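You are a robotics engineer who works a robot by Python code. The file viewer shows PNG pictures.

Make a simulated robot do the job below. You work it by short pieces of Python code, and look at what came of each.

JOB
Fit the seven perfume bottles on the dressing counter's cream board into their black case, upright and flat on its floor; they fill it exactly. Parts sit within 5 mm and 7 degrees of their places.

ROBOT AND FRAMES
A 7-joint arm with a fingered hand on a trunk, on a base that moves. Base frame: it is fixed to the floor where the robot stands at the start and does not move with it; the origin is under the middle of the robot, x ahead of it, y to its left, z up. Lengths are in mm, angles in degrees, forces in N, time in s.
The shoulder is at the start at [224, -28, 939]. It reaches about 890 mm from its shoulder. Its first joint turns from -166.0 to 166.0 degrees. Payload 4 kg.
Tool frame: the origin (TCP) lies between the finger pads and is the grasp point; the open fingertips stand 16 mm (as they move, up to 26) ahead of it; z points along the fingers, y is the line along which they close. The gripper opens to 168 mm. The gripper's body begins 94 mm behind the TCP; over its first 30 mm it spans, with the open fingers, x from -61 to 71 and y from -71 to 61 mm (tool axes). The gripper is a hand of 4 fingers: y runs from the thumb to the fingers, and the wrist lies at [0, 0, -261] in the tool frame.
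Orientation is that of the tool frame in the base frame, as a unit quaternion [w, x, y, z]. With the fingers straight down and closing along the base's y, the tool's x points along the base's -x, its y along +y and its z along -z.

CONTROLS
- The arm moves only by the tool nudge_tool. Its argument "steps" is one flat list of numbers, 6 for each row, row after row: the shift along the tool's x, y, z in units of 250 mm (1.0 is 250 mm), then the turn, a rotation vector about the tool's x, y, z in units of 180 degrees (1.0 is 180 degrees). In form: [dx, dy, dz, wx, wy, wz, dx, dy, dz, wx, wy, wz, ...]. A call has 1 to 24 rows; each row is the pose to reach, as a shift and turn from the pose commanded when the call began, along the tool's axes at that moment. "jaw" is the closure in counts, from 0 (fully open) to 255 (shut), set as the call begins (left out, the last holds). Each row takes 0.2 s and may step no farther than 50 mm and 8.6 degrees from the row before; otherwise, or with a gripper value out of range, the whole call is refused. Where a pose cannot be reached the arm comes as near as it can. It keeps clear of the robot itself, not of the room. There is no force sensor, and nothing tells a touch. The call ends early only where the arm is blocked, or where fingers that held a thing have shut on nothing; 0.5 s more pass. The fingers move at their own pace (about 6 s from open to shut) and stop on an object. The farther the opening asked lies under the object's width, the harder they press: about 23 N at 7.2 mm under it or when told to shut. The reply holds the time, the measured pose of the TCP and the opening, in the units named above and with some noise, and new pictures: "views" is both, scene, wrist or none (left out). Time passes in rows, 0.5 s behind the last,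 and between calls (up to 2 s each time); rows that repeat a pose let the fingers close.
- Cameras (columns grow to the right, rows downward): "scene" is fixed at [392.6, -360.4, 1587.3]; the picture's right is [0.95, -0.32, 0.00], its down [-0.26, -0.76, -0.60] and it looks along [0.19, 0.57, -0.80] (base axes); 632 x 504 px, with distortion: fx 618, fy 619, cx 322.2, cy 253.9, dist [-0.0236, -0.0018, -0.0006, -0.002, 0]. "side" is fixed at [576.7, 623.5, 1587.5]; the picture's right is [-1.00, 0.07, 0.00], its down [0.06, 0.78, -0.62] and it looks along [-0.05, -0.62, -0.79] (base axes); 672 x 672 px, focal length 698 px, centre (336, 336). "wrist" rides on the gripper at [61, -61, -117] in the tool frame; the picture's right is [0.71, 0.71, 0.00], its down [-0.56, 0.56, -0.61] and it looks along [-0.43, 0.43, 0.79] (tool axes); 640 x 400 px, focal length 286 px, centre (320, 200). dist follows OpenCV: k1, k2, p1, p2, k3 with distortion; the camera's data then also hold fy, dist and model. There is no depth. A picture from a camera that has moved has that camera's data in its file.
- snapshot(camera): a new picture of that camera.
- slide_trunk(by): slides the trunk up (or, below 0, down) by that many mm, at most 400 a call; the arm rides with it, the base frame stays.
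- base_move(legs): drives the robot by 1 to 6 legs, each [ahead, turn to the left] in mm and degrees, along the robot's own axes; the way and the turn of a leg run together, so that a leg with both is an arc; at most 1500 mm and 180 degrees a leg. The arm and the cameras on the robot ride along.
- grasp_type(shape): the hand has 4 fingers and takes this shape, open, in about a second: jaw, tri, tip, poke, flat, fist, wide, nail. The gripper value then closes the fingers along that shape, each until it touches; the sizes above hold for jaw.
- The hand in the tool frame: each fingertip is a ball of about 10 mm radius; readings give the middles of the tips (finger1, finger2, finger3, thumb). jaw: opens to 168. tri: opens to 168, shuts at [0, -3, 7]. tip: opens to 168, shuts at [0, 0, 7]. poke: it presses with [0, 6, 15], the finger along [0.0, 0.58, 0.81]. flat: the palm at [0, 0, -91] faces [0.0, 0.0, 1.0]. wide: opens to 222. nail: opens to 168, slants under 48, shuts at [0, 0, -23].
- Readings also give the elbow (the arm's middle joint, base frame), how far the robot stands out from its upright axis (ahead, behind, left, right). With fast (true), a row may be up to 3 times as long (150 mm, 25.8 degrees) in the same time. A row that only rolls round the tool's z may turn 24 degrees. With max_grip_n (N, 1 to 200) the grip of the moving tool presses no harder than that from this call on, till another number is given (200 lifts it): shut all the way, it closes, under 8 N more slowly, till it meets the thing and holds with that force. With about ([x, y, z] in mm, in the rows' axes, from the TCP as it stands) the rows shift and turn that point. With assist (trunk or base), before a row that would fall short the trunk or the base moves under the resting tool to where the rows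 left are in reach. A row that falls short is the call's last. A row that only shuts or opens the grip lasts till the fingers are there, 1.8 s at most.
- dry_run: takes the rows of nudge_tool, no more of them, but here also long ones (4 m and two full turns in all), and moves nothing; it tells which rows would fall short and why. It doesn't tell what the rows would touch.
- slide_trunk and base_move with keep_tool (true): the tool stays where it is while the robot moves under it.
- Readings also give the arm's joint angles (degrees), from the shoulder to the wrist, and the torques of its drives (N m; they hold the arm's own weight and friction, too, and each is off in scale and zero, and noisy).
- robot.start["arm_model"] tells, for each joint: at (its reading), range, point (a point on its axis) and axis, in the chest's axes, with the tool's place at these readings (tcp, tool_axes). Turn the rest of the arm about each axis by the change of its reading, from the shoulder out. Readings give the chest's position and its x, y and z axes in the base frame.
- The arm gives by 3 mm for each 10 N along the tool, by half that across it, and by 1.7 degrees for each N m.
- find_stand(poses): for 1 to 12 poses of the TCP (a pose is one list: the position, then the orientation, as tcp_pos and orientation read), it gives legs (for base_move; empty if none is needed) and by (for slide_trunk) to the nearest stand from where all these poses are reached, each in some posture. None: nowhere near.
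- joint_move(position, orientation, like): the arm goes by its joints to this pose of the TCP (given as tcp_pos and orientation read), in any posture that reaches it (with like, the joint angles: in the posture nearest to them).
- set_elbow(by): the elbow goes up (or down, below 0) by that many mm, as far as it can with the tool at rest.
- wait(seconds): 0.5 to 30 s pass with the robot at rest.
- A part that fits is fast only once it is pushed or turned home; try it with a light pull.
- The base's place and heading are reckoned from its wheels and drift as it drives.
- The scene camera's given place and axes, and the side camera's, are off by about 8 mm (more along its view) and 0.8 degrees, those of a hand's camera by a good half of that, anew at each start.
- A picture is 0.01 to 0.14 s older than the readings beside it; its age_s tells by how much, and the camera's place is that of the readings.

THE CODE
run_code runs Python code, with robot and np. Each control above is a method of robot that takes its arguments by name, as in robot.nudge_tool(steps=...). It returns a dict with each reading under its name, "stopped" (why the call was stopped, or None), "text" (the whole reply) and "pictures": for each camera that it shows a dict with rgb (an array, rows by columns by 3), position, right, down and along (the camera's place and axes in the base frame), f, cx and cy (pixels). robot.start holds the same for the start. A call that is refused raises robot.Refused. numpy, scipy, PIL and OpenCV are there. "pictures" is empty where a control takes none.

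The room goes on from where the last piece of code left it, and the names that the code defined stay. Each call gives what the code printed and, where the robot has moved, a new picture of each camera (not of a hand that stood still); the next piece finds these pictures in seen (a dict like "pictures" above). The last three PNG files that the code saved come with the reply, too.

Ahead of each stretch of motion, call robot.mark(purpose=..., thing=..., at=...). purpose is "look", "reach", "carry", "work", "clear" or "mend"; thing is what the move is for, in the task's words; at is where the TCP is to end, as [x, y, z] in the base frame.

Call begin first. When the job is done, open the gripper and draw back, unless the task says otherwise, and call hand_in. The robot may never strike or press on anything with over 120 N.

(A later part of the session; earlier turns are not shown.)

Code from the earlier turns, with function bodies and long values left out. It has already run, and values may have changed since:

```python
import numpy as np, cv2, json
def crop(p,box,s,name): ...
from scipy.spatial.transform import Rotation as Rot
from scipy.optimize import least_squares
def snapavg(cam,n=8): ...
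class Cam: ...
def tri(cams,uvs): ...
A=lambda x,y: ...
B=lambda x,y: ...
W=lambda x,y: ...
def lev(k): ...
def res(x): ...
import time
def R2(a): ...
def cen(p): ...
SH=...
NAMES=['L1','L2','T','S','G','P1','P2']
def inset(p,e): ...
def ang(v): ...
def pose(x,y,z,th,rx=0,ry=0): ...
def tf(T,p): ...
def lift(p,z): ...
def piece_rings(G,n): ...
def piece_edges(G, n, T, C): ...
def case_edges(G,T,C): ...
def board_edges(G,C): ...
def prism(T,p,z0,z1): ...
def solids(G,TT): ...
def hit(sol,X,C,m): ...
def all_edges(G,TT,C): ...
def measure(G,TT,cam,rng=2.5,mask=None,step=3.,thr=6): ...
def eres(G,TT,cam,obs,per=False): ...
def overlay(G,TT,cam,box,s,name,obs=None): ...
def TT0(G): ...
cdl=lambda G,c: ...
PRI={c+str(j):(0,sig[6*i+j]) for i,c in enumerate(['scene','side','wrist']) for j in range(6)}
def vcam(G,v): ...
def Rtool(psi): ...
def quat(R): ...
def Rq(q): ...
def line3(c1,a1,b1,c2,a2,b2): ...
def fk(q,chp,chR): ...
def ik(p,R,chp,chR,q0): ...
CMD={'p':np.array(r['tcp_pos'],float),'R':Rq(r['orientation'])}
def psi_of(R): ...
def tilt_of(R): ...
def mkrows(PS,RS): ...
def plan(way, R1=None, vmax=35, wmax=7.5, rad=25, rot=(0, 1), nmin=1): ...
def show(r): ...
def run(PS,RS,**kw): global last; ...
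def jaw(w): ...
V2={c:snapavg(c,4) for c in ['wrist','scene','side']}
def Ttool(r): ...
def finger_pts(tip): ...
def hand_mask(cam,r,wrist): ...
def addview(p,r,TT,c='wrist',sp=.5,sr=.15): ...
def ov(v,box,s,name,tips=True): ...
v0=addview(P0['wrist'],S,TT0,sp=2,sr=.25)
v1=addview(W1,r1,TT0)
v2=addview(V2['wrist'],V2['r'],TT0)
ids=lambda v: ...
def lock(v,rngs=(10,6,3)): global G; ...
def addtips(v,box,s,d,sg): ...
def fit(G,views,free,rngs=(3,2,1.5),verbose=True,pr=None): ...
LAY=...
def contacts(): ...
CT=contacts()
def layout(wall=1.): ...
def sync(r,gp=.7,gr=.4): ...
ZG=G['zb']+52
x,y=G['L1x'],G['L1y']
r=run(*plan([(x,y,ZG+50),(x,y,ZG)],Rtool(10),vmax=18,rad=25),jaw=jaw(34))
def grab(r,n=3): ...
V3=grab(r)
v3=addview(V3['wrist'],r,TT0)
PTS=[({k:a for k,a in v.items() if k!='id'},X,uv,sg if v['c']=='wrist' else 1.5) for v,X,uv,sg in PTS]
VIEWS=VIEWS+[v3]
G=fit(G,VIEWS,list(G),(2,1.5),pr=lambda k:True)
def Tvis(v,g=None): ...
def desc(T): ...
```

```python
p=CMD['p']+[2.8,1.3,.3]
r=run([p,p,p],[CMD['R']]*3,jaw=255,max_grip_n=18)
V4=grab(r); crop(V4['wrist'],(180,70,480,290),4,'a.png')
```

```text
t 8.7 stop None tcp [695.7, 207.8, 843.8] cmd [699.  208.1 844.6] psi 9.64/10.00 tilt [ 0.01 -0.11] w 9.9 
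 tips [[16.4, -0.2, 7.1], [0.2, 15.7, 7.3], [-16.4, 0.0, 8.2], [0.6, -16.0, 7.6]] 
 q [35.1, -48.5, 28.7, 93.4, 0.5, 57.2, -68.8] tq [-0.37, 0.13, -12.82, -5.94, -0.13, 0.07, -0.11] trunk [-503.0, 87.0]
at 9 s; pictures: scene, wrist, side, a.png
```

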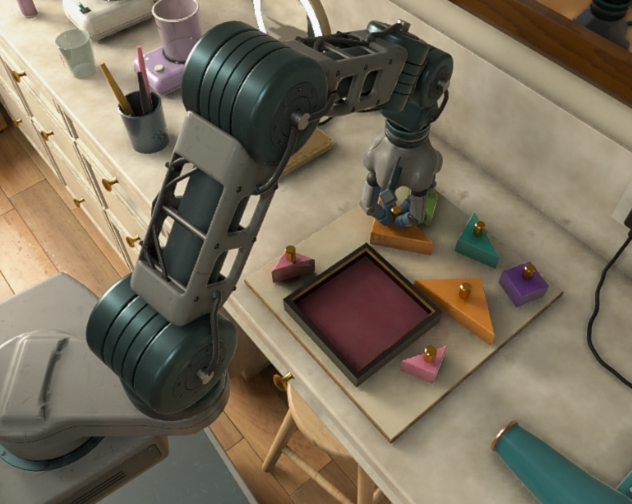

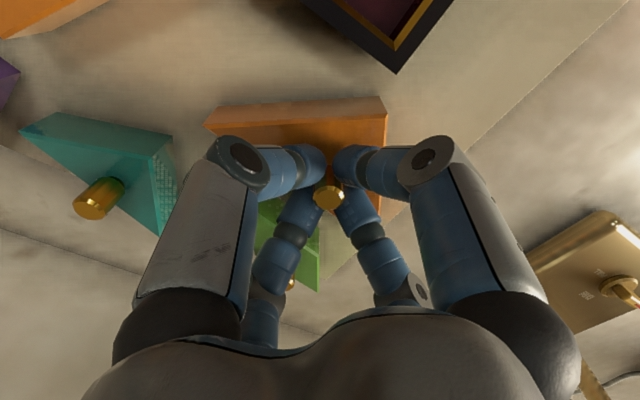

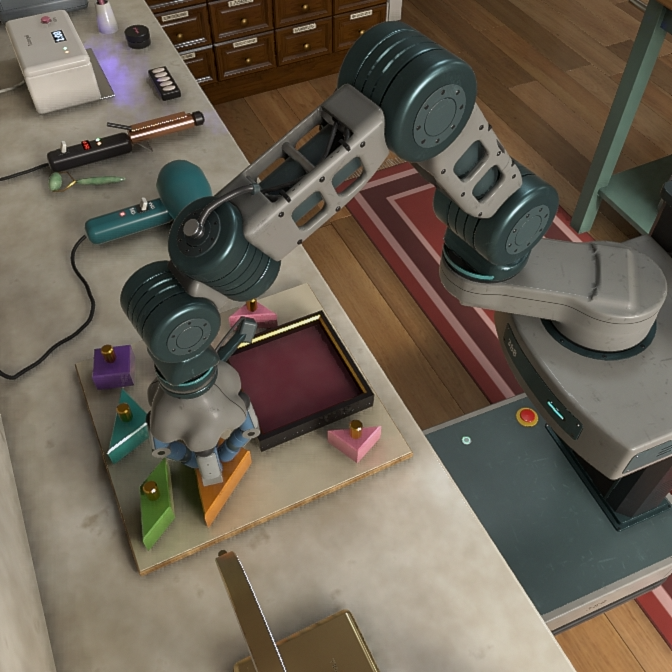

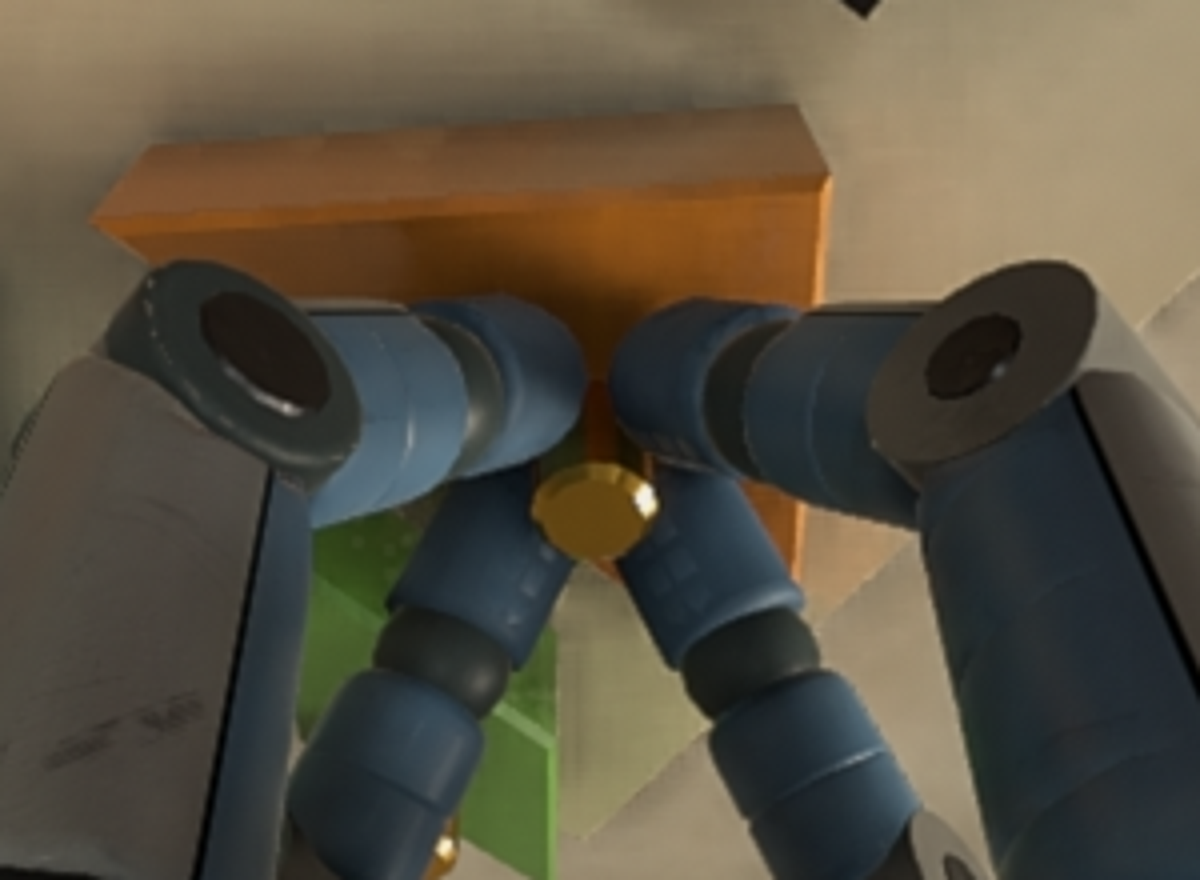

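```python
sync(last,1,.6)
LO=layout(.7)
def target(n):
    ph=G['kth']+90
    return np.array([G['kx'],G['ky']])+R2(ph)@LO[n],ph+LAY[n][2]
SYM={'S':90,'G':180}
def wrap(a,per=360): return (a+per/2)%per-per/2
for n in NAMES: print(n,target(n),wrap(target(n)[1]-G[n+'th'],SYM.get(n,360)))
mh=np.zeros((400,640),np.uint8)
c4=lambda L:[(180+x/4,70+y/4) for x,y in L]
for poly in [c4([(105,330),(150,268),(210,258),(270,275),(310,300),(400,300),(500,293),(560,315),(588,370),(570,430),(525,470),(440,485),(312,530),(312,800)])+[(275,305),(275,400),(60,400),(115,330),(133,295),(176,190)],
             c4([(612,370),(640,320),(700,297),(945,300),(990,268),(1050,260),(1095,290),(1160,380)])+[(522,295),(545,340),(580,400),(425,400)]+c4([(918,530),(760,478),(660,460),(620,420)]),
             c4([(440,485),(522,468),(520,520),(570,575),(515,670),(500,720),(480,830),(400,880),(290,880),(290,760),(385,600)]),
             c4([(668,468),(740,480),(805,600),(825,680),(920,810),(1000,880),(1000,960),(790,960),(710,740),(660,660),(620,575),(670,520)])]:
    cv2.fillPoly(mh,[np.round(poly).astype(np.int32)],1)
mh[305:,100:560]=1
mh=cv2.dilate(mh,np.ones((7,7))); cv2.ellipse(mh,(329,198),(20,17),0,0,360,0,-1); mh=mh>0
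n='L1'; xy,th=target(n); dth=wrap(th-G[n+'th']); z0=CMD['p'][2]; ZG=z0
robot.mark(purpose='carry',thing='large orange perfume bottle (left)',at=[*xy,z0+12])
r=run(*plan([CMD['p']+[0,0,50],(*xy,z0+50),(*xy,z0+35)],Rtool(psi_of(CMD['R'])+dth),vmax=22,rad=18,rot=(.2,.9)))
V5=grab(r); crop(V5['wrist'],(0,0,640,400),2,'a.png')
```

```text
[('L1', 'K', 1.06), ('L1', 'S', 1.71), ('L1', 'P2', 1.66), ('L1', 'L2', 1.51), ('L2', 'K', 1.06), ('L2', 'G', 1.71), ('L2', 'P1', 1.66), ('T', 'S', 1.71), ('T', 'G', 1.71), ('T', 'K', 1.2), ('T', 'K', 1.2), ('S', 'P1', 1.66), ('S', 'P2', 1.66), ('G', 'K', 1.16), ('G', 'P1', 1.57), ('P2', 'K', 1.16)]
L1 (array([637.52330393,  95.12996669]), np.float64(111.26049034082322)) 7.737982032893456
L2 (array([610.92954915,  34.66102767]), np.float64(21.260490340823225)) 82.02824069880563
T (array([533.07776326, 104.98194595]), np.float64(66.26049034082322)) -19.73531177856887
S (array([581.12483387, 111.02056951]), np.float64(-23.739509659176775)) -27.992094560307308
G (array([551.04783736,  42.63149852]), np.float64(-68.73950965917678)) 12.405662139424834
P1 (array([572.007938  ,  69.69759086]), np.float64(-68.73950965917678)) -69.96664671749271
P2 (array([605.41935671, 145.66856328]), np.float64(201.26049034082322)) 20.492863185851604
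t 11.4 stop None tcp [638.1, 92.4, 877.4] cmd [637.5  95.1 878.8] psi 17.49/17.52 tilt [-0.34 -0.05] w 13.3 
 tips [[13.7, 0.7, 6.2], [-1.1, 14.4, 6.2], [-15.4, 0.4, 5.7], [-0.2, -15.2, 6.1]] 
 q [48.2, -53.9, 11.1, 112.0, 0.1, 56.5, -84.0] tq [-0.35, 0.16, -10.61, -6.49, 0.14, -0.11, -0.01] trunk [-503.0, 87.0]
at 11 s; pictures: scene, wrist, side, a.png
```

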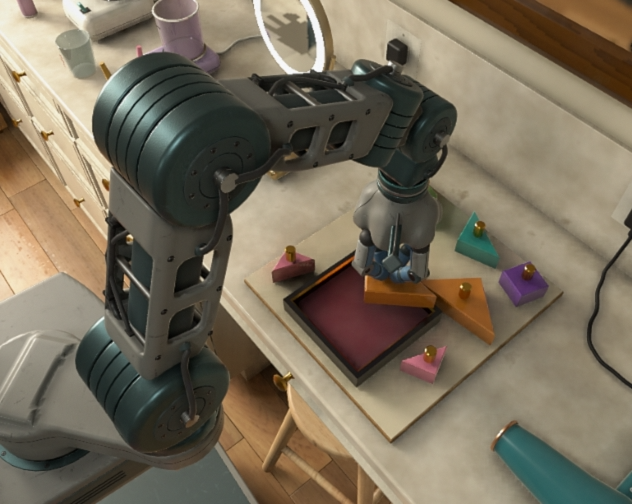

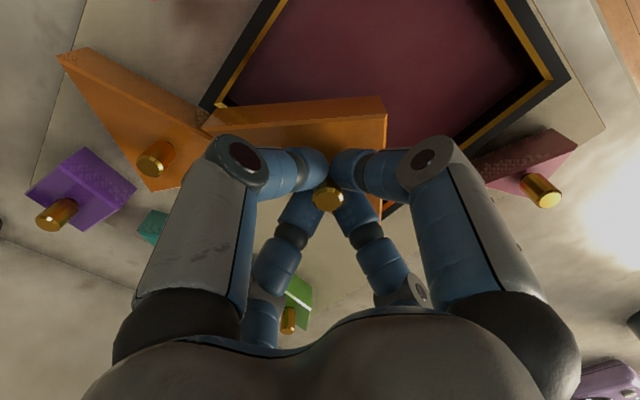

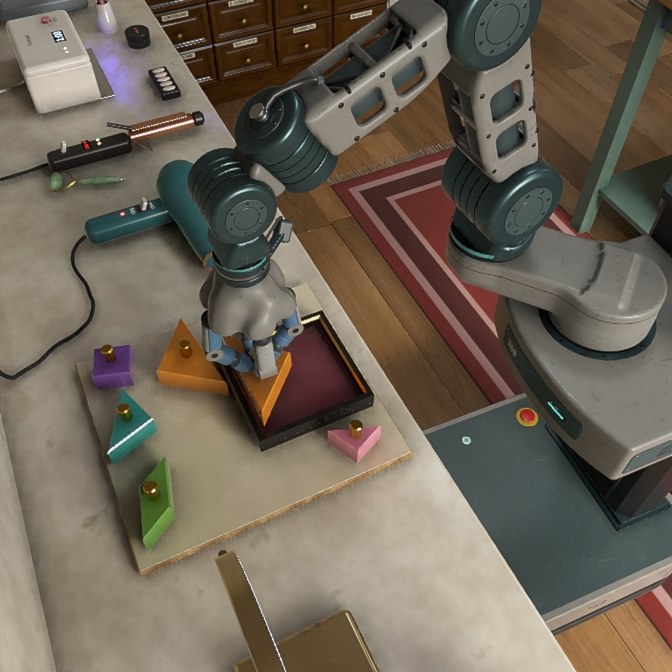

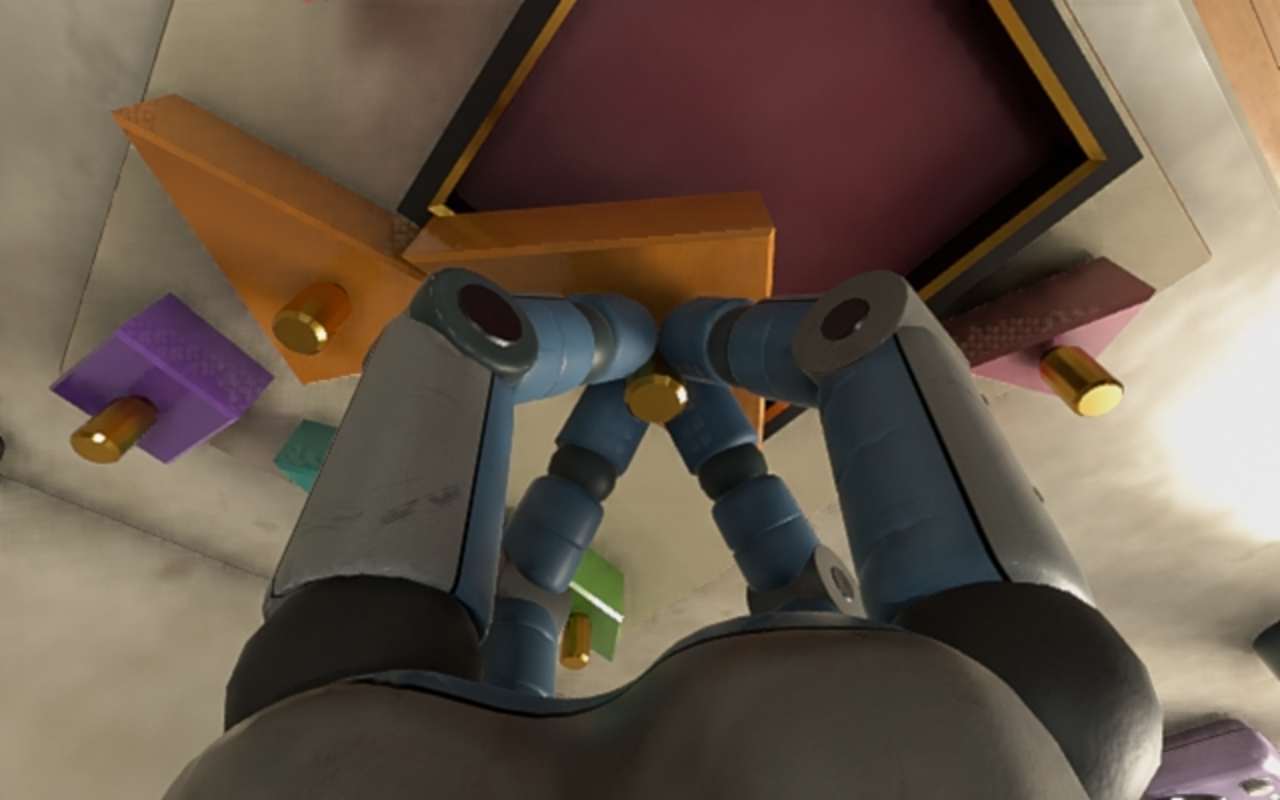

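```python
_pe=piece_edges
def piece_edges(G,n,T,C):
    E=_pe(G,n,T,C); b,m,t=piece_rings(G,n); N=len(b)
    for i in range(N):
        if ((n,'b',i) in E)!=((n,'b',(i-1)%N) in E): E[n,'v',i]=tf(T,np.array([b[i],m[i]]))
    return E
STATE={n:n for n in NAMES}
QK=['x','y','z','th','rx','ry']; QN=[0]
def Tq(g,q):
    if q+'z' not in g: return pose(g[q+'x'],g[q+'y'],g['zb']+(0 if q in NAMES else g['hf']),g[q+'th'])
    T=pose(g[q+'x'],g[q+'y'],g['zb']+g[q+'z'],g[q+'th'],g[q+'rx'],g[q+'ry']); return T
def mkTT(st):
    st=dict(st)
    def TT(g):
        o={n:Tq(g,q) for n,q in st.items()}; o['K']=pose(g['kx'],g['ky'],g['zb'],g['kth']); return o
    return TT
def newq(n,x,y,th,z=None,st=1.):
    QN[0]+=1; q='q%d%s_'%(QN[0],n); G[q+'x'],G[q+'y'],G[q+'th']=float(x),float(y),float(th)
    if z is not None:
        G[q+'z']=float(z);G[q+'rx']=G[q+'ry']=0.; PRI[q+'rx']=PRI[q+'ry']=(0,st); PRI[q+'z']=(z,1.5)
    STATE[n]=q; return [k for k in G if k.startswith(q)]
def report(n):
    q=STATE[n]; xy,th=target(n); d=np.array([G[q+'x'],G[q+'y']])-xy
    print(n,'off world',d.round(2),'case',(d@R2(G['kth']+90)).round(2),'dth %.2f'%wrap(G[q+'th']-th,SYM.get(n,360)),*(['z %.2f rx %.2f ry %.2f'%(G[q+'z'],G[q+'rx'],G[q+'ry'])] if q+'z' in G else []))
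    return d,wrap(G[q+'th']-th,SYM.get(n,360))
def wview(V,TT,held,n):
    v=addview(V['wrist'],V['r'],TT,sp=1.2,sr=.2)
    if held: v['mask']=mh
    v['keep']=lambda k:k[0]!=n
    global G
    old={k:PRI[k] for k in ids(v)}
    for j,k in enumerate(ids(v)): PRI[k]=(0,3 if j<3 else .4)
    G=fit(G,[v],ids(v),(6,3),verbose=False); PRI.update(old); del v['keep']; return v
def look(V,n,th,held=True,hz=52.2):
    global G
    r=V['r']; p=r['tcp_pos']; ks=newq(n,p[0],p[1],th,p[2]-G['zb']-hz); TT=mkTT(STATE); q=STATE[n]
    v=wview(V,TT,held,n); p=Tvis(v)[:3,3]; G[q+'x'],G[q+'y'],G[q+'z']=p[0],p[1],p[2]-G['zb']-hz
    vs=[v]+[addview(V[c],r,TT,c) for c in ('scene','side')]
    G=fit(G,vs,ks+ids(v),(3,2,1.5),pr=lambda k:k[0]=='q')
    print('tcp vis',desc(Tvis(v)),'read',r['tcp_pos']); V['vs']=vs
    return report(n)
def ov3(V):
    v,a,b=V['vs']; ov(v,(0,0,640,400),2,'a.png',False); ov(a,(275,225,455,395),6,'b.png',False); ov(b,(200,285,385,460),6,'c.png',False)
look(V5,'L1',th)
VIEWS=VIEWS+V5['vs']
def refit(views,rngs=(1.5,)):
    global G
    used=set()
    class D(dict):
        def __getitem__(s,k): used.add(k); return dict.__getitem__(s,k)
    g=D(G)
    for v in views: all_edges(g,v['TT'](g),vcam(g,v).C)
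    G=fit(G,views,[k for k in G if k in used],rngs,pr=lambda k:k[0]!='v')
t0=time.time(); refit(VIEWS); print(time.time()-t0); LO=layout(.7); report('L1'); print(desc(Tvis(V5['vs'][0])))
for v in V5['vs']: print({k:a for k,a in eres(G,v['TT'](G),vcam(G,v),v['obs'],True).items() if k[0] in('L1','K')})
ov3(V5)
```

```text
q1L1_x 637.41±0.14, q1L1_y 93.76±0.19, q1L1_th 112.01±0.15, q1L1_z 34.74±0.33, q1L1_rx -0.51±0.49, q1L1_ry 0.99±0.36 
med res [0.14, 0.12, 0.12]
tcp vis (array([638.93,  92.84, 877.69]), 'psi 17.43', array([-0.28, -0.06])) read [638.1, 92.4, 877.4]
L1 off world [-0.12 -1.37] case [-1.23  0.61] dth 0.75 z 34.74 rx -0.51 ry 0.99
zb 792.21±0.99, L 140.26±0.58, e 0.51±0.07, h 30.26±0.28, bev 1.60±0.27, hc 55.56±0.20, rc 7.77±0.05, ao 80.54±0.22, at 73.35±0.21, ai 70.67±0.21, hk 27.03±0.15, hg 23.82±0.22, hf 11.57±0.21, bx 671.76±0.66, by 109.10±0.67, bth 21.23±0.16, ba 177.52±0.52, bb 162.60±0.48, kx 593.46±0.61, ky 78.19±0.64, kth 21.25±0.15, L1x 696.28±0.64, L1y 206.82±0.66, L2x 734.85±0.78, L2y 44.41±0.79, Tx 805.23±0.85, Ty 138.89±0.81, Sx 836.42±0.98, Sy 44.33±0.94, Gx 762.55±0.78, Gy 248.50±0.76, P1x 519.76±0.56, P1y 185.26±0.62, P2x 646.90±0.81, P2y -31.36±0.84, L1th -256.60±0.19, L2th -60.69±0.17, Tth 86.05±0.21, Gth -81.03±0.20, Sth 4.13±0.25, P1th 1.13±0.29, P2th 180.83±0.41, scene0 0.39±1.78, scene1 1.80±1.40, scene2 24.14±2.34, scene3 -0.23±0.08, scene4 -0.60±0.10, scene5 -0.34±0.12, side0 -4.37±1.51, side1 5.00±1.17, side2 4.40±2.19, side3 0.11±0.07, side4 0.36±0.11, side5 0.13±0.12, wrist0 -3.94±0.41, wrist1 -0.19±0.40, wrist2 -4.04±0.78, wrist3 0.26±0.10, wrist4 -0.21±0.12, wrist5 0.10±0.13, q1L1_x 637.31±0.62, q1L1_y 93.61±0.66, q1L1_th 112.10±0.20, q1L1_z 34.91±0.34, q1L1_rx -0.23±0.42, q1L1_ry 1.02±0.31 
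med res [0.09, 0.12, 0.12, 0.09, 0.11, 0.15, 0.11, 0.1, 0.12]
16.28207302093506
[('L1', 'K', 0.78), ('L1', 'S', 1.3), ('L1', 'P2', 1.27), ('L1', 'L2', 1.11), ('L2', 'K', 0.78), ('L2', 'G', 1.3), ('L2', 'P1', 1.27), ('T', 'S', 1.3), ('T', 'G', 1.3), ('T', 'K', 0.91), ('T', 'K', 0.91), ('S', 'P1', 1.27), ('S', 'P2', 1.27), ('G', 'K', 0.89), ('G', 'P1', 1.18), ('P2', 'K', 0.89)]
L1 off world [-0.07 -1.42] case [-1.3   0.58] dth 0.84 z 34.91 rx -0.23 ry 1.02
(array([638.62,  92.66, 877.73]), 'psi 17.43', array([-0.26, -0.07]))
{('L1', 't', 0): (-0.75, 1), ('L1', 't', 1): (-0.19, 7), ('L1', 'b', 2): (-0.07, 30), ('L1', 'c', -1): (0.07, 2), ('L1', 'c', 1): (-0.28, 2), ('L1', 'ct', 0): (-0.03, 1), ('L1', 'ct', 1): (0.1, 1), ('L1', 'ct', 2): (-0.4, 1), ('L1', 'ct', 3): (0.1, 1), ('L1', 'v', 0): (1.86, 2), ('L1', 'v', 2): (-0.01, 7), ('K', 'ot', 0): (-0.07, 13), ('K', 'gt', 0): (0.06, 14), ('K', 'gb', 0): (0.12, 14), ('K', 'f', 0): (-0.77, 14), ('K', 'f', 1): (0.26, 1), ('K', 'ot', 2): (0.0, 17), ('K', 'gt', 2): (0.05, 13), ('K', 'gb', 2): (-0.22, 12), ('K', 'f', 2): (0.19, 11), ('K', 'ot', 3): (-0.09, 10), ('K', 'gt', 3): (0.16, 11), ('K', 'gb', 3): (0.01, 12)}
{('L1', 't', 0): (-0.48, 2), ('L1', 'b', 1): (-0.35, 4), ('L1', 'b', 2): (0.11, 22), ('L1', 'v', 0): (-0.34, 4), ('K', 'ob', 0): (-0.03, 30), ('K', 'ot', 0): (0.04, 30), ('K', 'gt', 0): (-0.0, 30), ('K', 'ot', 1): (0.05, 1), ('K', 'f', 1): (0.01, 3), ('K', 'ot', 2): (0.04, 22), ('K', 'gt', 2): (-0.12, 25), ('K', 'gb', 2): (0.04, 23), ('K', 'f', 2): (0.01, 21), ('K', 'ob', 3): (-0.03, 30), ('K', 'ot', 3): (0.03, 30), ('K', 'gt', 3): (-0.26, 28)}
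{('L1', 'b', 0): (-0.12, 19), ('L1', 'b', 1): (-0.0, 21), ('L1', 'v', 2): (-0.17, 4), ('K', 'ot', 0): (0.09, 5), ('K', 'gt', 0): (-0.32, 4), ('K', 'gb', 0): (0.1, 3), ('K', 'f', 0): (0.06, 3), ('K', 'ob', 1): (-0.22, 23), ('K', 'ot', 1): (0.04, 22), ('K', 'gt', 1): (-0.01, 22), ('K', 'ob', 2): (0.03, 30), ('K', 'ot', 2): (-0.06, 29), ('K', 'gt', 2): (0.73, 29), ('K', 'ot', 3): (0.13, 30), ('K', 'gt', 3): (-0.15, 30), ('K', 'gb', 3): (0.02, 29), ('K', 'f', 3): (-0.03, 27)}
at 11 s; pictures: a.png, b.png, c.png
```

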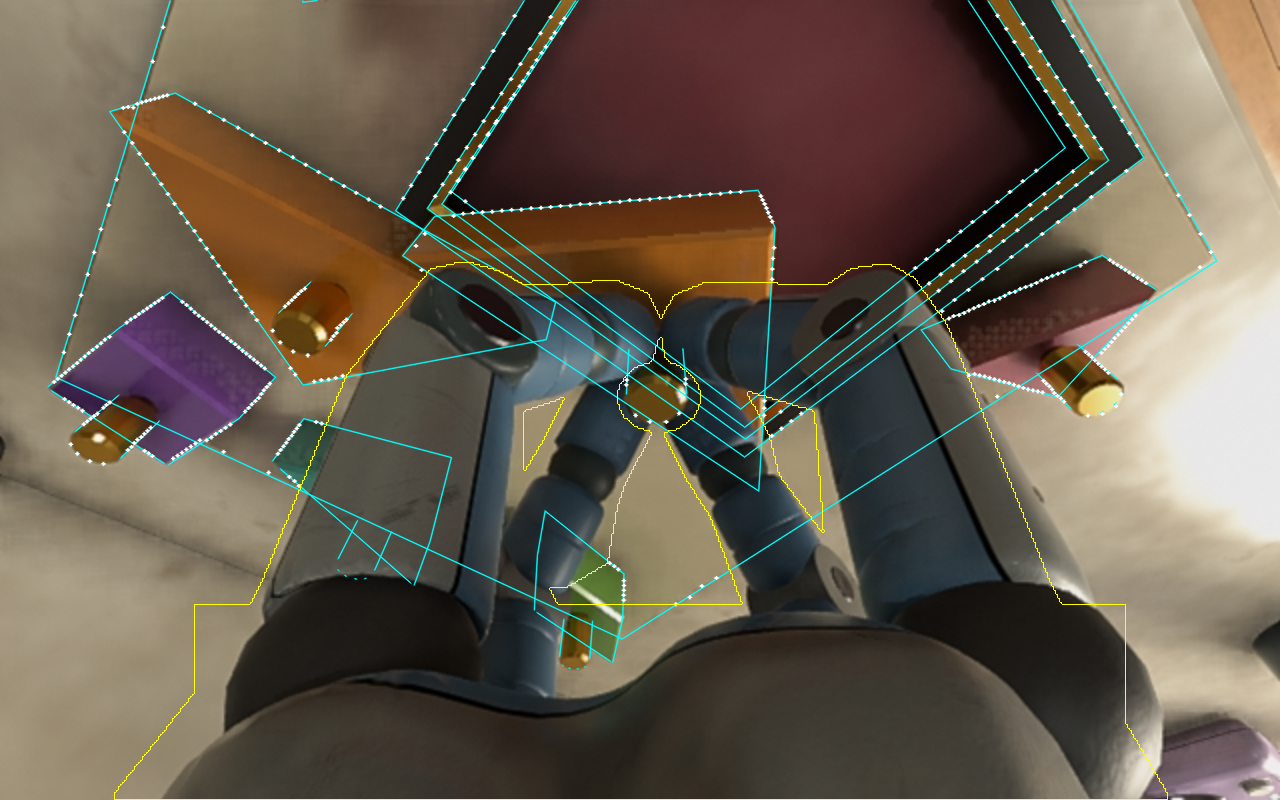

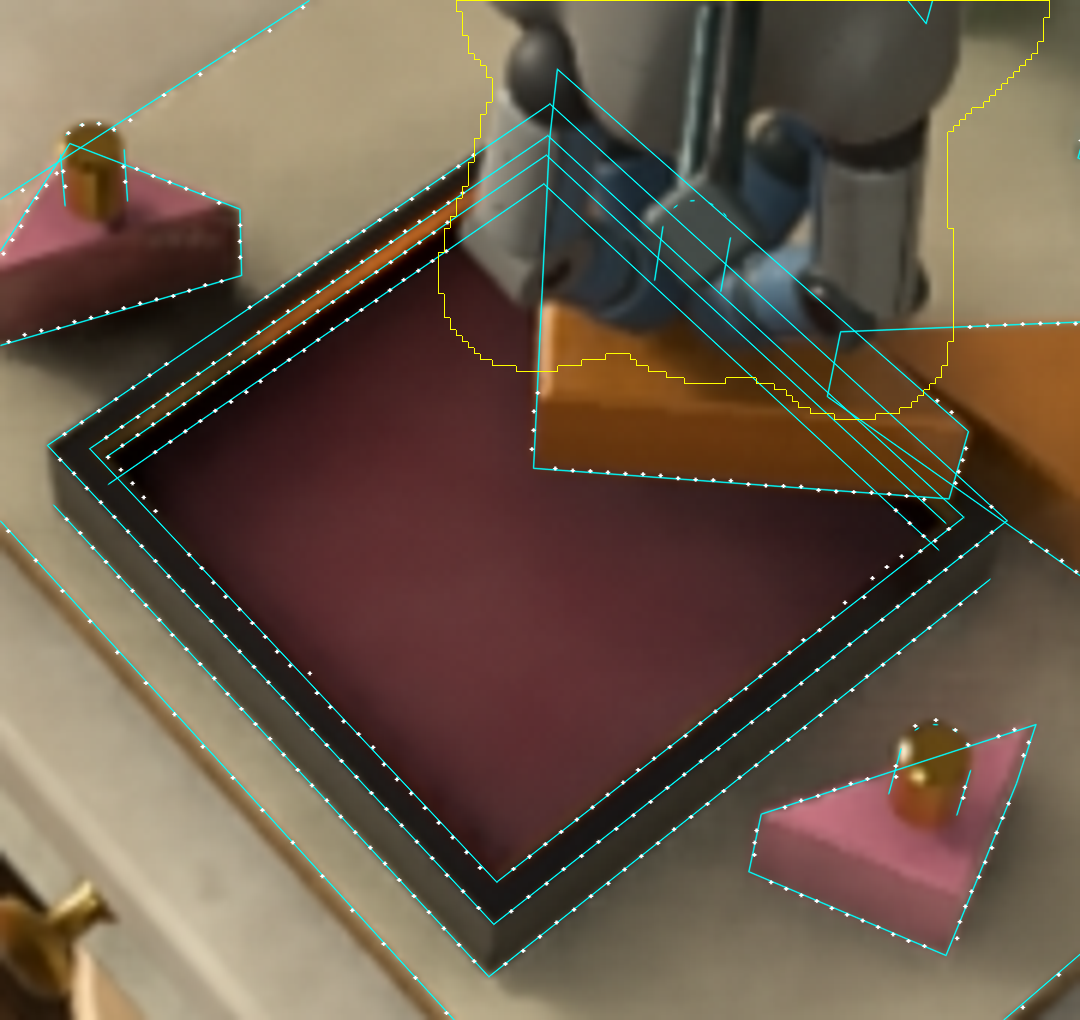

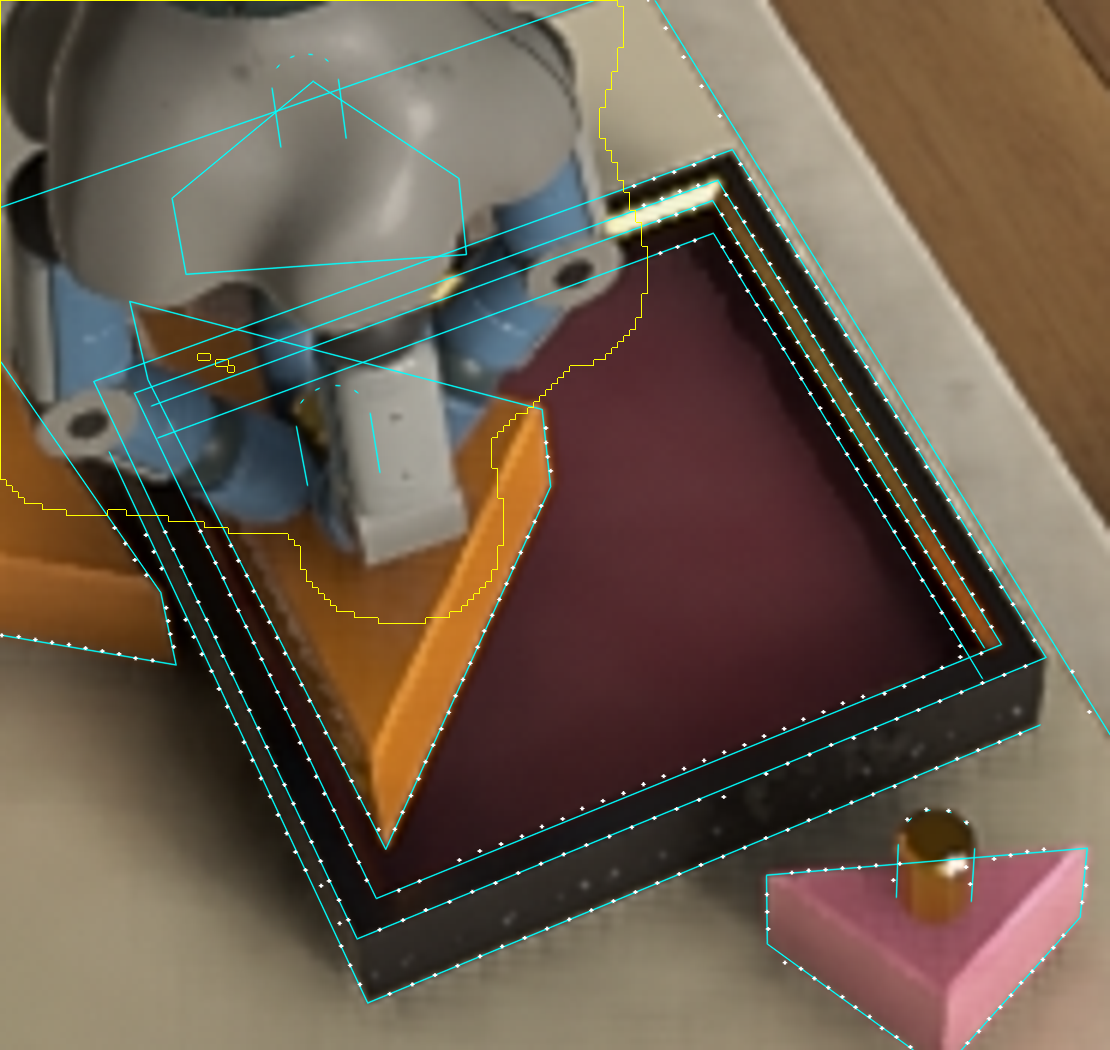

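```python
def corr(n,z,gt=.6,extra=(0,0),eth=0,gth=1):
    q=STATE[n]; xy,th=target(n); dth=-wrap(G[q+'th']-th-eth,SYM.get(n,360))*gth
    Rd=Rot.from_rotvec(np.radians([-gt*G[q+'rx'],-gt*G[q+'ry'],dth])).as_matrix()
    pb=np.array([G[q+'x'],G[q+'y'],G['zb']+G[q+'z']]); arm=np.array([0,0,52.])
    return CMD['p']+(np.array([*(xy+extra),G['zb']+z])-pb)+Rd@arm-arm,Rd@CMD['R']
def lower(n,z,**kw):
    p,R=corr(n,z,**kw); dz=CMD['p'][2]-p[2]
    fr=[.05,.18,.4,.65,.87,1] if dz>12 else [.3,.7,1] if dz>4 else [1]
    return run([p+[0,0,dz*(1-f)] for f in fr],[R]*len(fr))
r=lower('L1',G['hf']+1.5)
V6=grab(r); look(V6,'L1',target('L1')[1]); ov3(V6)
```

```text
t 13.0 stop None tcp [637.5, 95.0, 855.5] cmd [637.   96.4 857. ] psi 16.68/16.68 tilt [0.53 0.31] w 13.3 
 tips [[13.7, 0.7, 6.2], [-1.1, 14.4, 6.2], [-15.4, 0.4, 5.7], [-0.2, -15.2, 6.1]] 
 q [51.3, -58.0, 14.0, 112.9, 0.1, 51.7, -82.2] tq [0.36, -0.02, -11.67, -6.5, 0.05, -0.12, -0.07] trunk [-503.0, 87.0]
q2L1_x 637.79±0.18, q2L1_y 95.23±0.17, q2L1_th 111.40±0.19, q2L1_z 13.50±0.41, q2L1_rx -0.03±0.43, q2L1_ry 0.03±0.32 
med res [0.13, 0.12, 0.13]
tcp vis (array([637.81,  95.01, 856.84]), 'psi 16.62', array([0.72, 0.38])) read [637.5, 95.0, 855.5]
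L1 off world [0.42 0.2 ] case [ 0.03 -0.46] dth 0.14 z 13.50 rx -0.03 ry 0.03
at 13 s; pictures: scene, wrist, side, a.png, b.png, c.png
```

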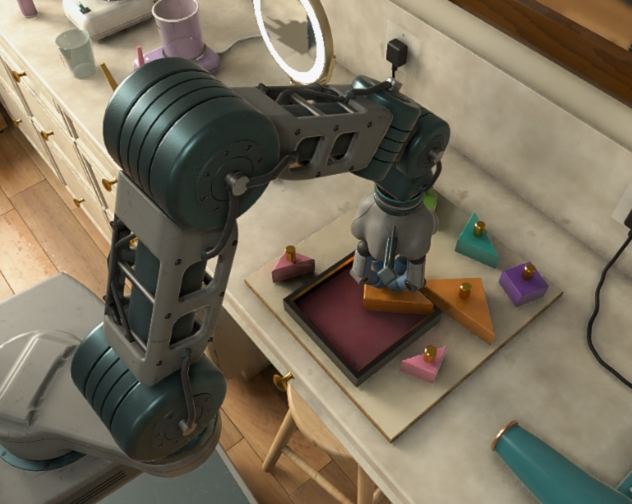

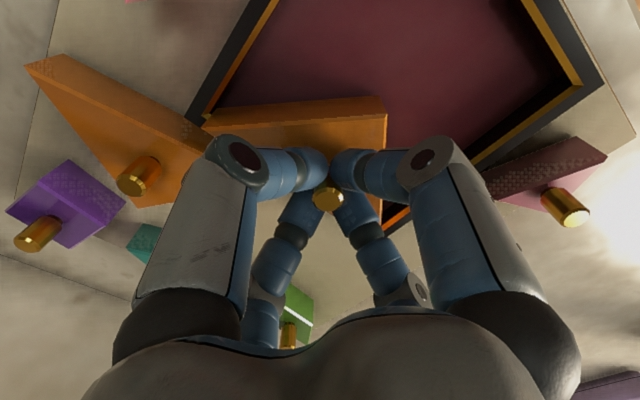

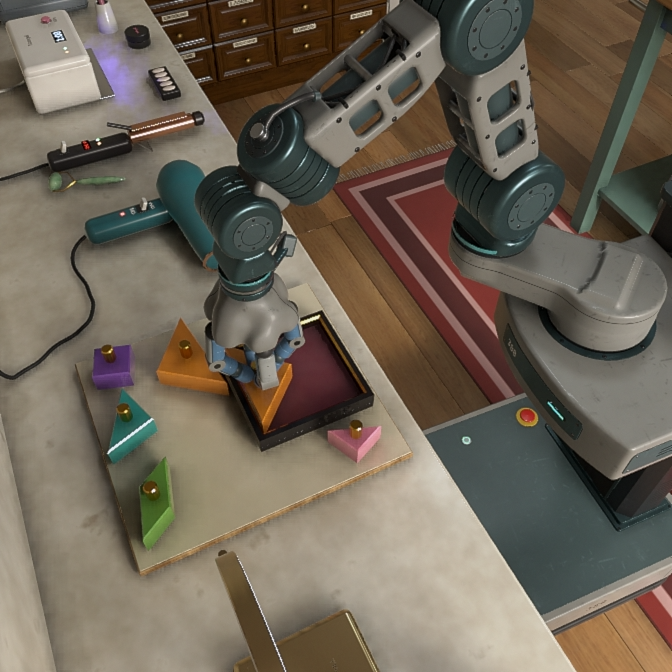

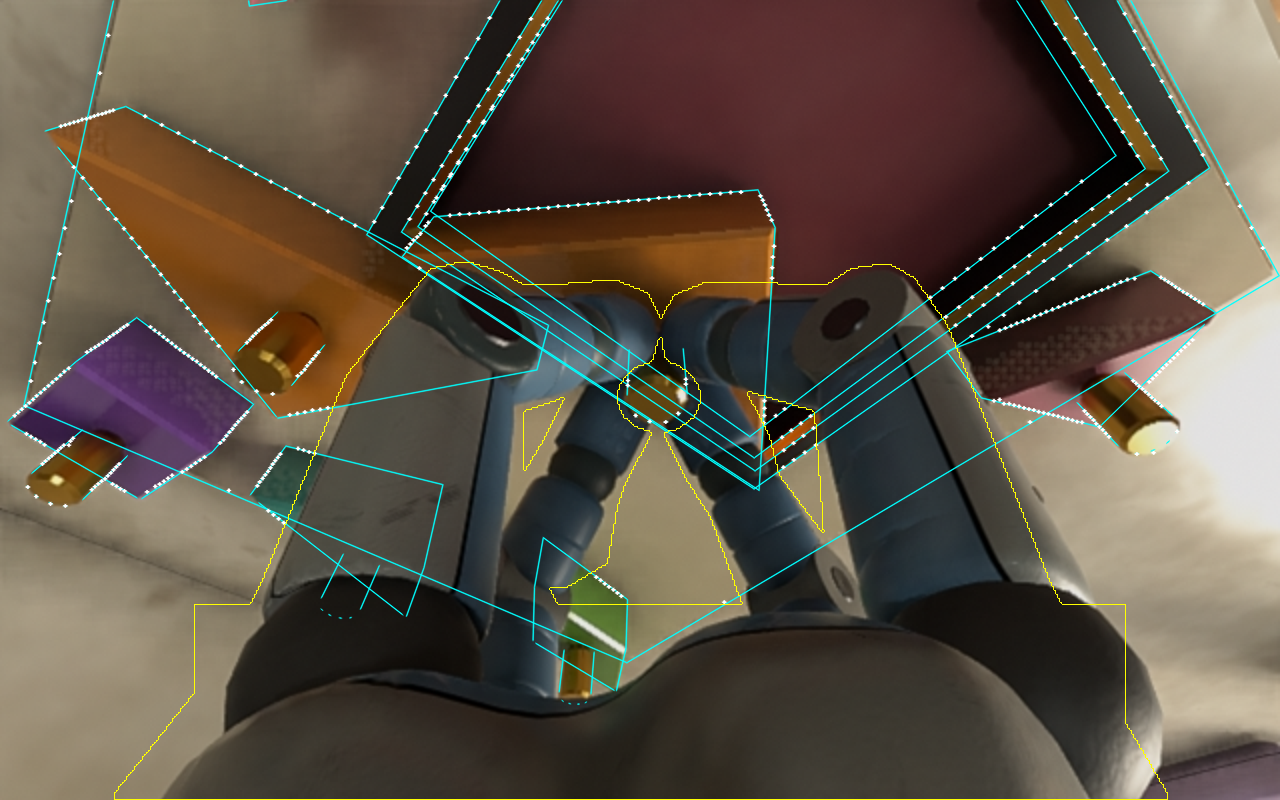

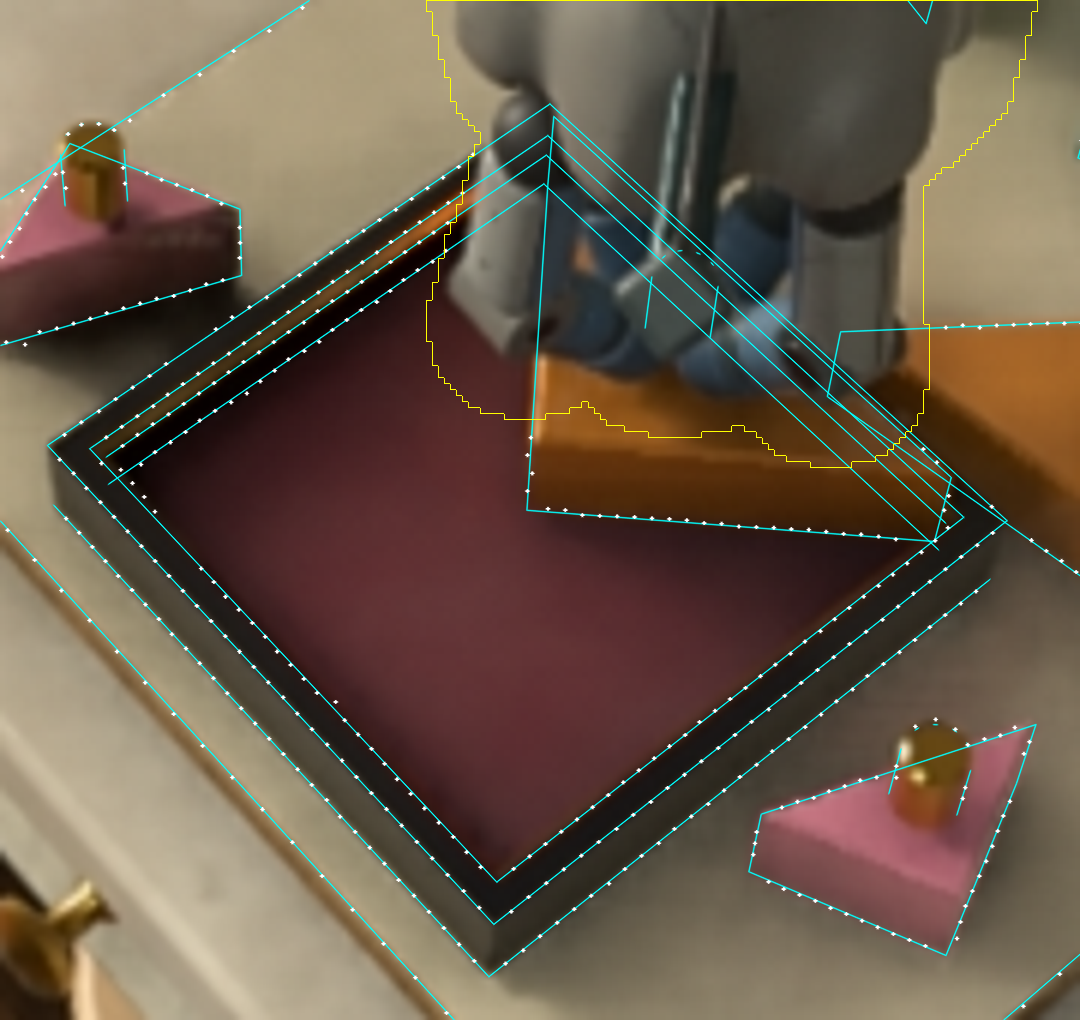

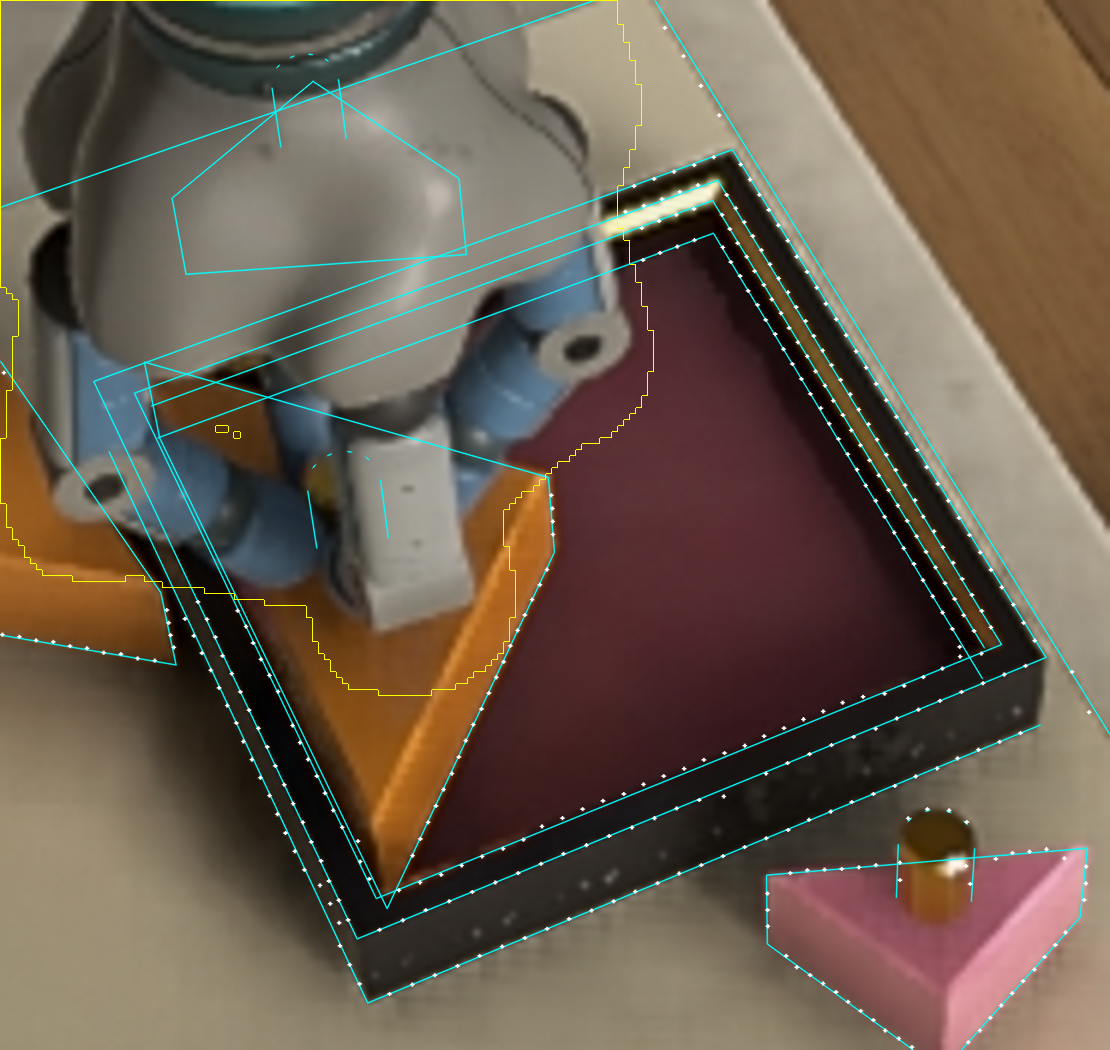

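```python
def release(n,w=32):
    robot.mark(purpose='clear',thing=NM[n],at=[float(a) for a in CMD['p']])
    r=run([CMD['p'].copy()],[CMD['R']],jaw=jaw(w))
    q=STATE[n]; newq(n,G[q+'x'],G[q+'y'],G[q+'th']); return r
NM={'L1':'large orange perfume bottle (left)','L2':'large orange perfume bottle (right)','T':'teal perfume bottle','S':'purple perfume bottle','G':'green perfume bottle','P1':'small pink perfume bottle (left)','P2':'small pink perfume bottle (right)'}
def reach(n,psi,w=32,zt=900):
    sync(last,.8,.3); q=STATE[n]; x,y=G[q+'x'],G[q+'y']; z=G['zb']+52
    robot.mark(purpose='reach',thing=NM[n],at=[x,y,z])
    D=np.hypot(x-CMD['p'][0],y-CMD['p'][1]); up=zt-CMD['p'][2]; tot=up+D+zt-z-14
    return run(*plan([(*CMD['p'][:2],zt),(x,y,zt),(x,y,z)],Rtool(psi),vmax=28,rad=16,rot=(30/tot,1-28/tot)),jaw=jaw(w))
def prelook(n,prev):
    global G
    V=grab(last); TT=mkTT(STATE); v=wview(V,TT,False,prev)
    vs=[v]+[addview(V[c],last,TT,c) for c in ('scene','side')]; V['vs']=vs
    ks=[STATE[m]+k for m in NAMES if STATE[m]!=m for k in ('x','y','th')]
    for k in ks: PRI[k]=(G[k],.5)
    G=fit(G,vs,ks+ids(v),(3,1.5),pr=lambda k:k[0]=='q')
    for m in NAMES:
        if STATE[m]!=m: report(m)
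    T=Tvis(v); V['d']=np.array([G[n+'x'],G[n+'y'],G['zb']+52])-T[:3,3]; V['psi']=psi_of(T[:3,:3]); print('to cap',V['d'].round(2),desc(T)); return V
r=run([CMD['p']+[0,0,-2.2]],[CMD['R']])
release('L1')
reach('L2',-30)
V7=prelook('L2','L1'); ov3(V7)
```

```text
t 13.7 stop None tcp [637.0, 95.4, 854.4] cmd [637.   96.4 854.8] psi 16.68/16.68 tilt [0.53 0.31] w 13.3 
 tips [[13.7, 0.7, 6.2], [-1.1, 14.4, 6.2], [-15.4, 0.4, 5.7], [-0.2, -15.2, 6.1]] 
 q [51.3, -58.0, 14.2, 113.0, 0.1, 51.4, -82.2] tq [0.34, 0.46, -11.29, -6.18, 0.24, -0.14, -0.11] trunk [-503.0, 87.0]
t 14.7 stop None tcp [638.6, 96.7, 853.7] cmd [637.   96.4 854.8] psi 16.68/16.68 tilt [0.53 0.31] w 34.5 
 tips [[26.8, 0.2, 6.3], [0.6, 25.0, 6.4], [-26.3, 0.1, 6.7], [-0.9, -25.8, 5.7]] 
 q [51.3, -57.9, 14.4, 113.0, 0.1, 51.3, -82.2] tq [0.09, 0.24, -10.57, -5.76, -0.01, -0.05, -0.1] trunk [-503.0, 87.0]
t 17.3 stop None tcp [736.2, 43.7, 845.3] cmd [734.8  44.4 844.2] psi -30.13/-30.00 tilt [-0.03 -0.11] w 34.2 
 tips [[25.7, 0.6, 6.2], [0.6, 25.0, 6.4], [-26.3, 0.1, 6.7], [-0.9, -25.8, 5.7]] 
 q [44.7, -37.8, 27.9, 94.3, 0.0, 57.1, -49.0] tq [0.29, -0.05, -13.45, -5.91, 0.1, -0.08, -0.16] trunk [-503.0, 87.0]
q3L1_x 638.38±0.07, q3L1_y 95.23±0.16, q3L1_th 111.31±0.09 
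med res [0.17, 0.1, 0.13]
L1 off world [1.01 0.2 ] case [-0.18 -1.01] dth 0.06
to cap [-1.04  0.28 -1.57] (array([735.89,  44.12, 845.78]), 'psi -30.19', array([ 0.11, -0.27]))
at 17 s; pictures: scene, wrist, side, a.png, b.png, c.png
```

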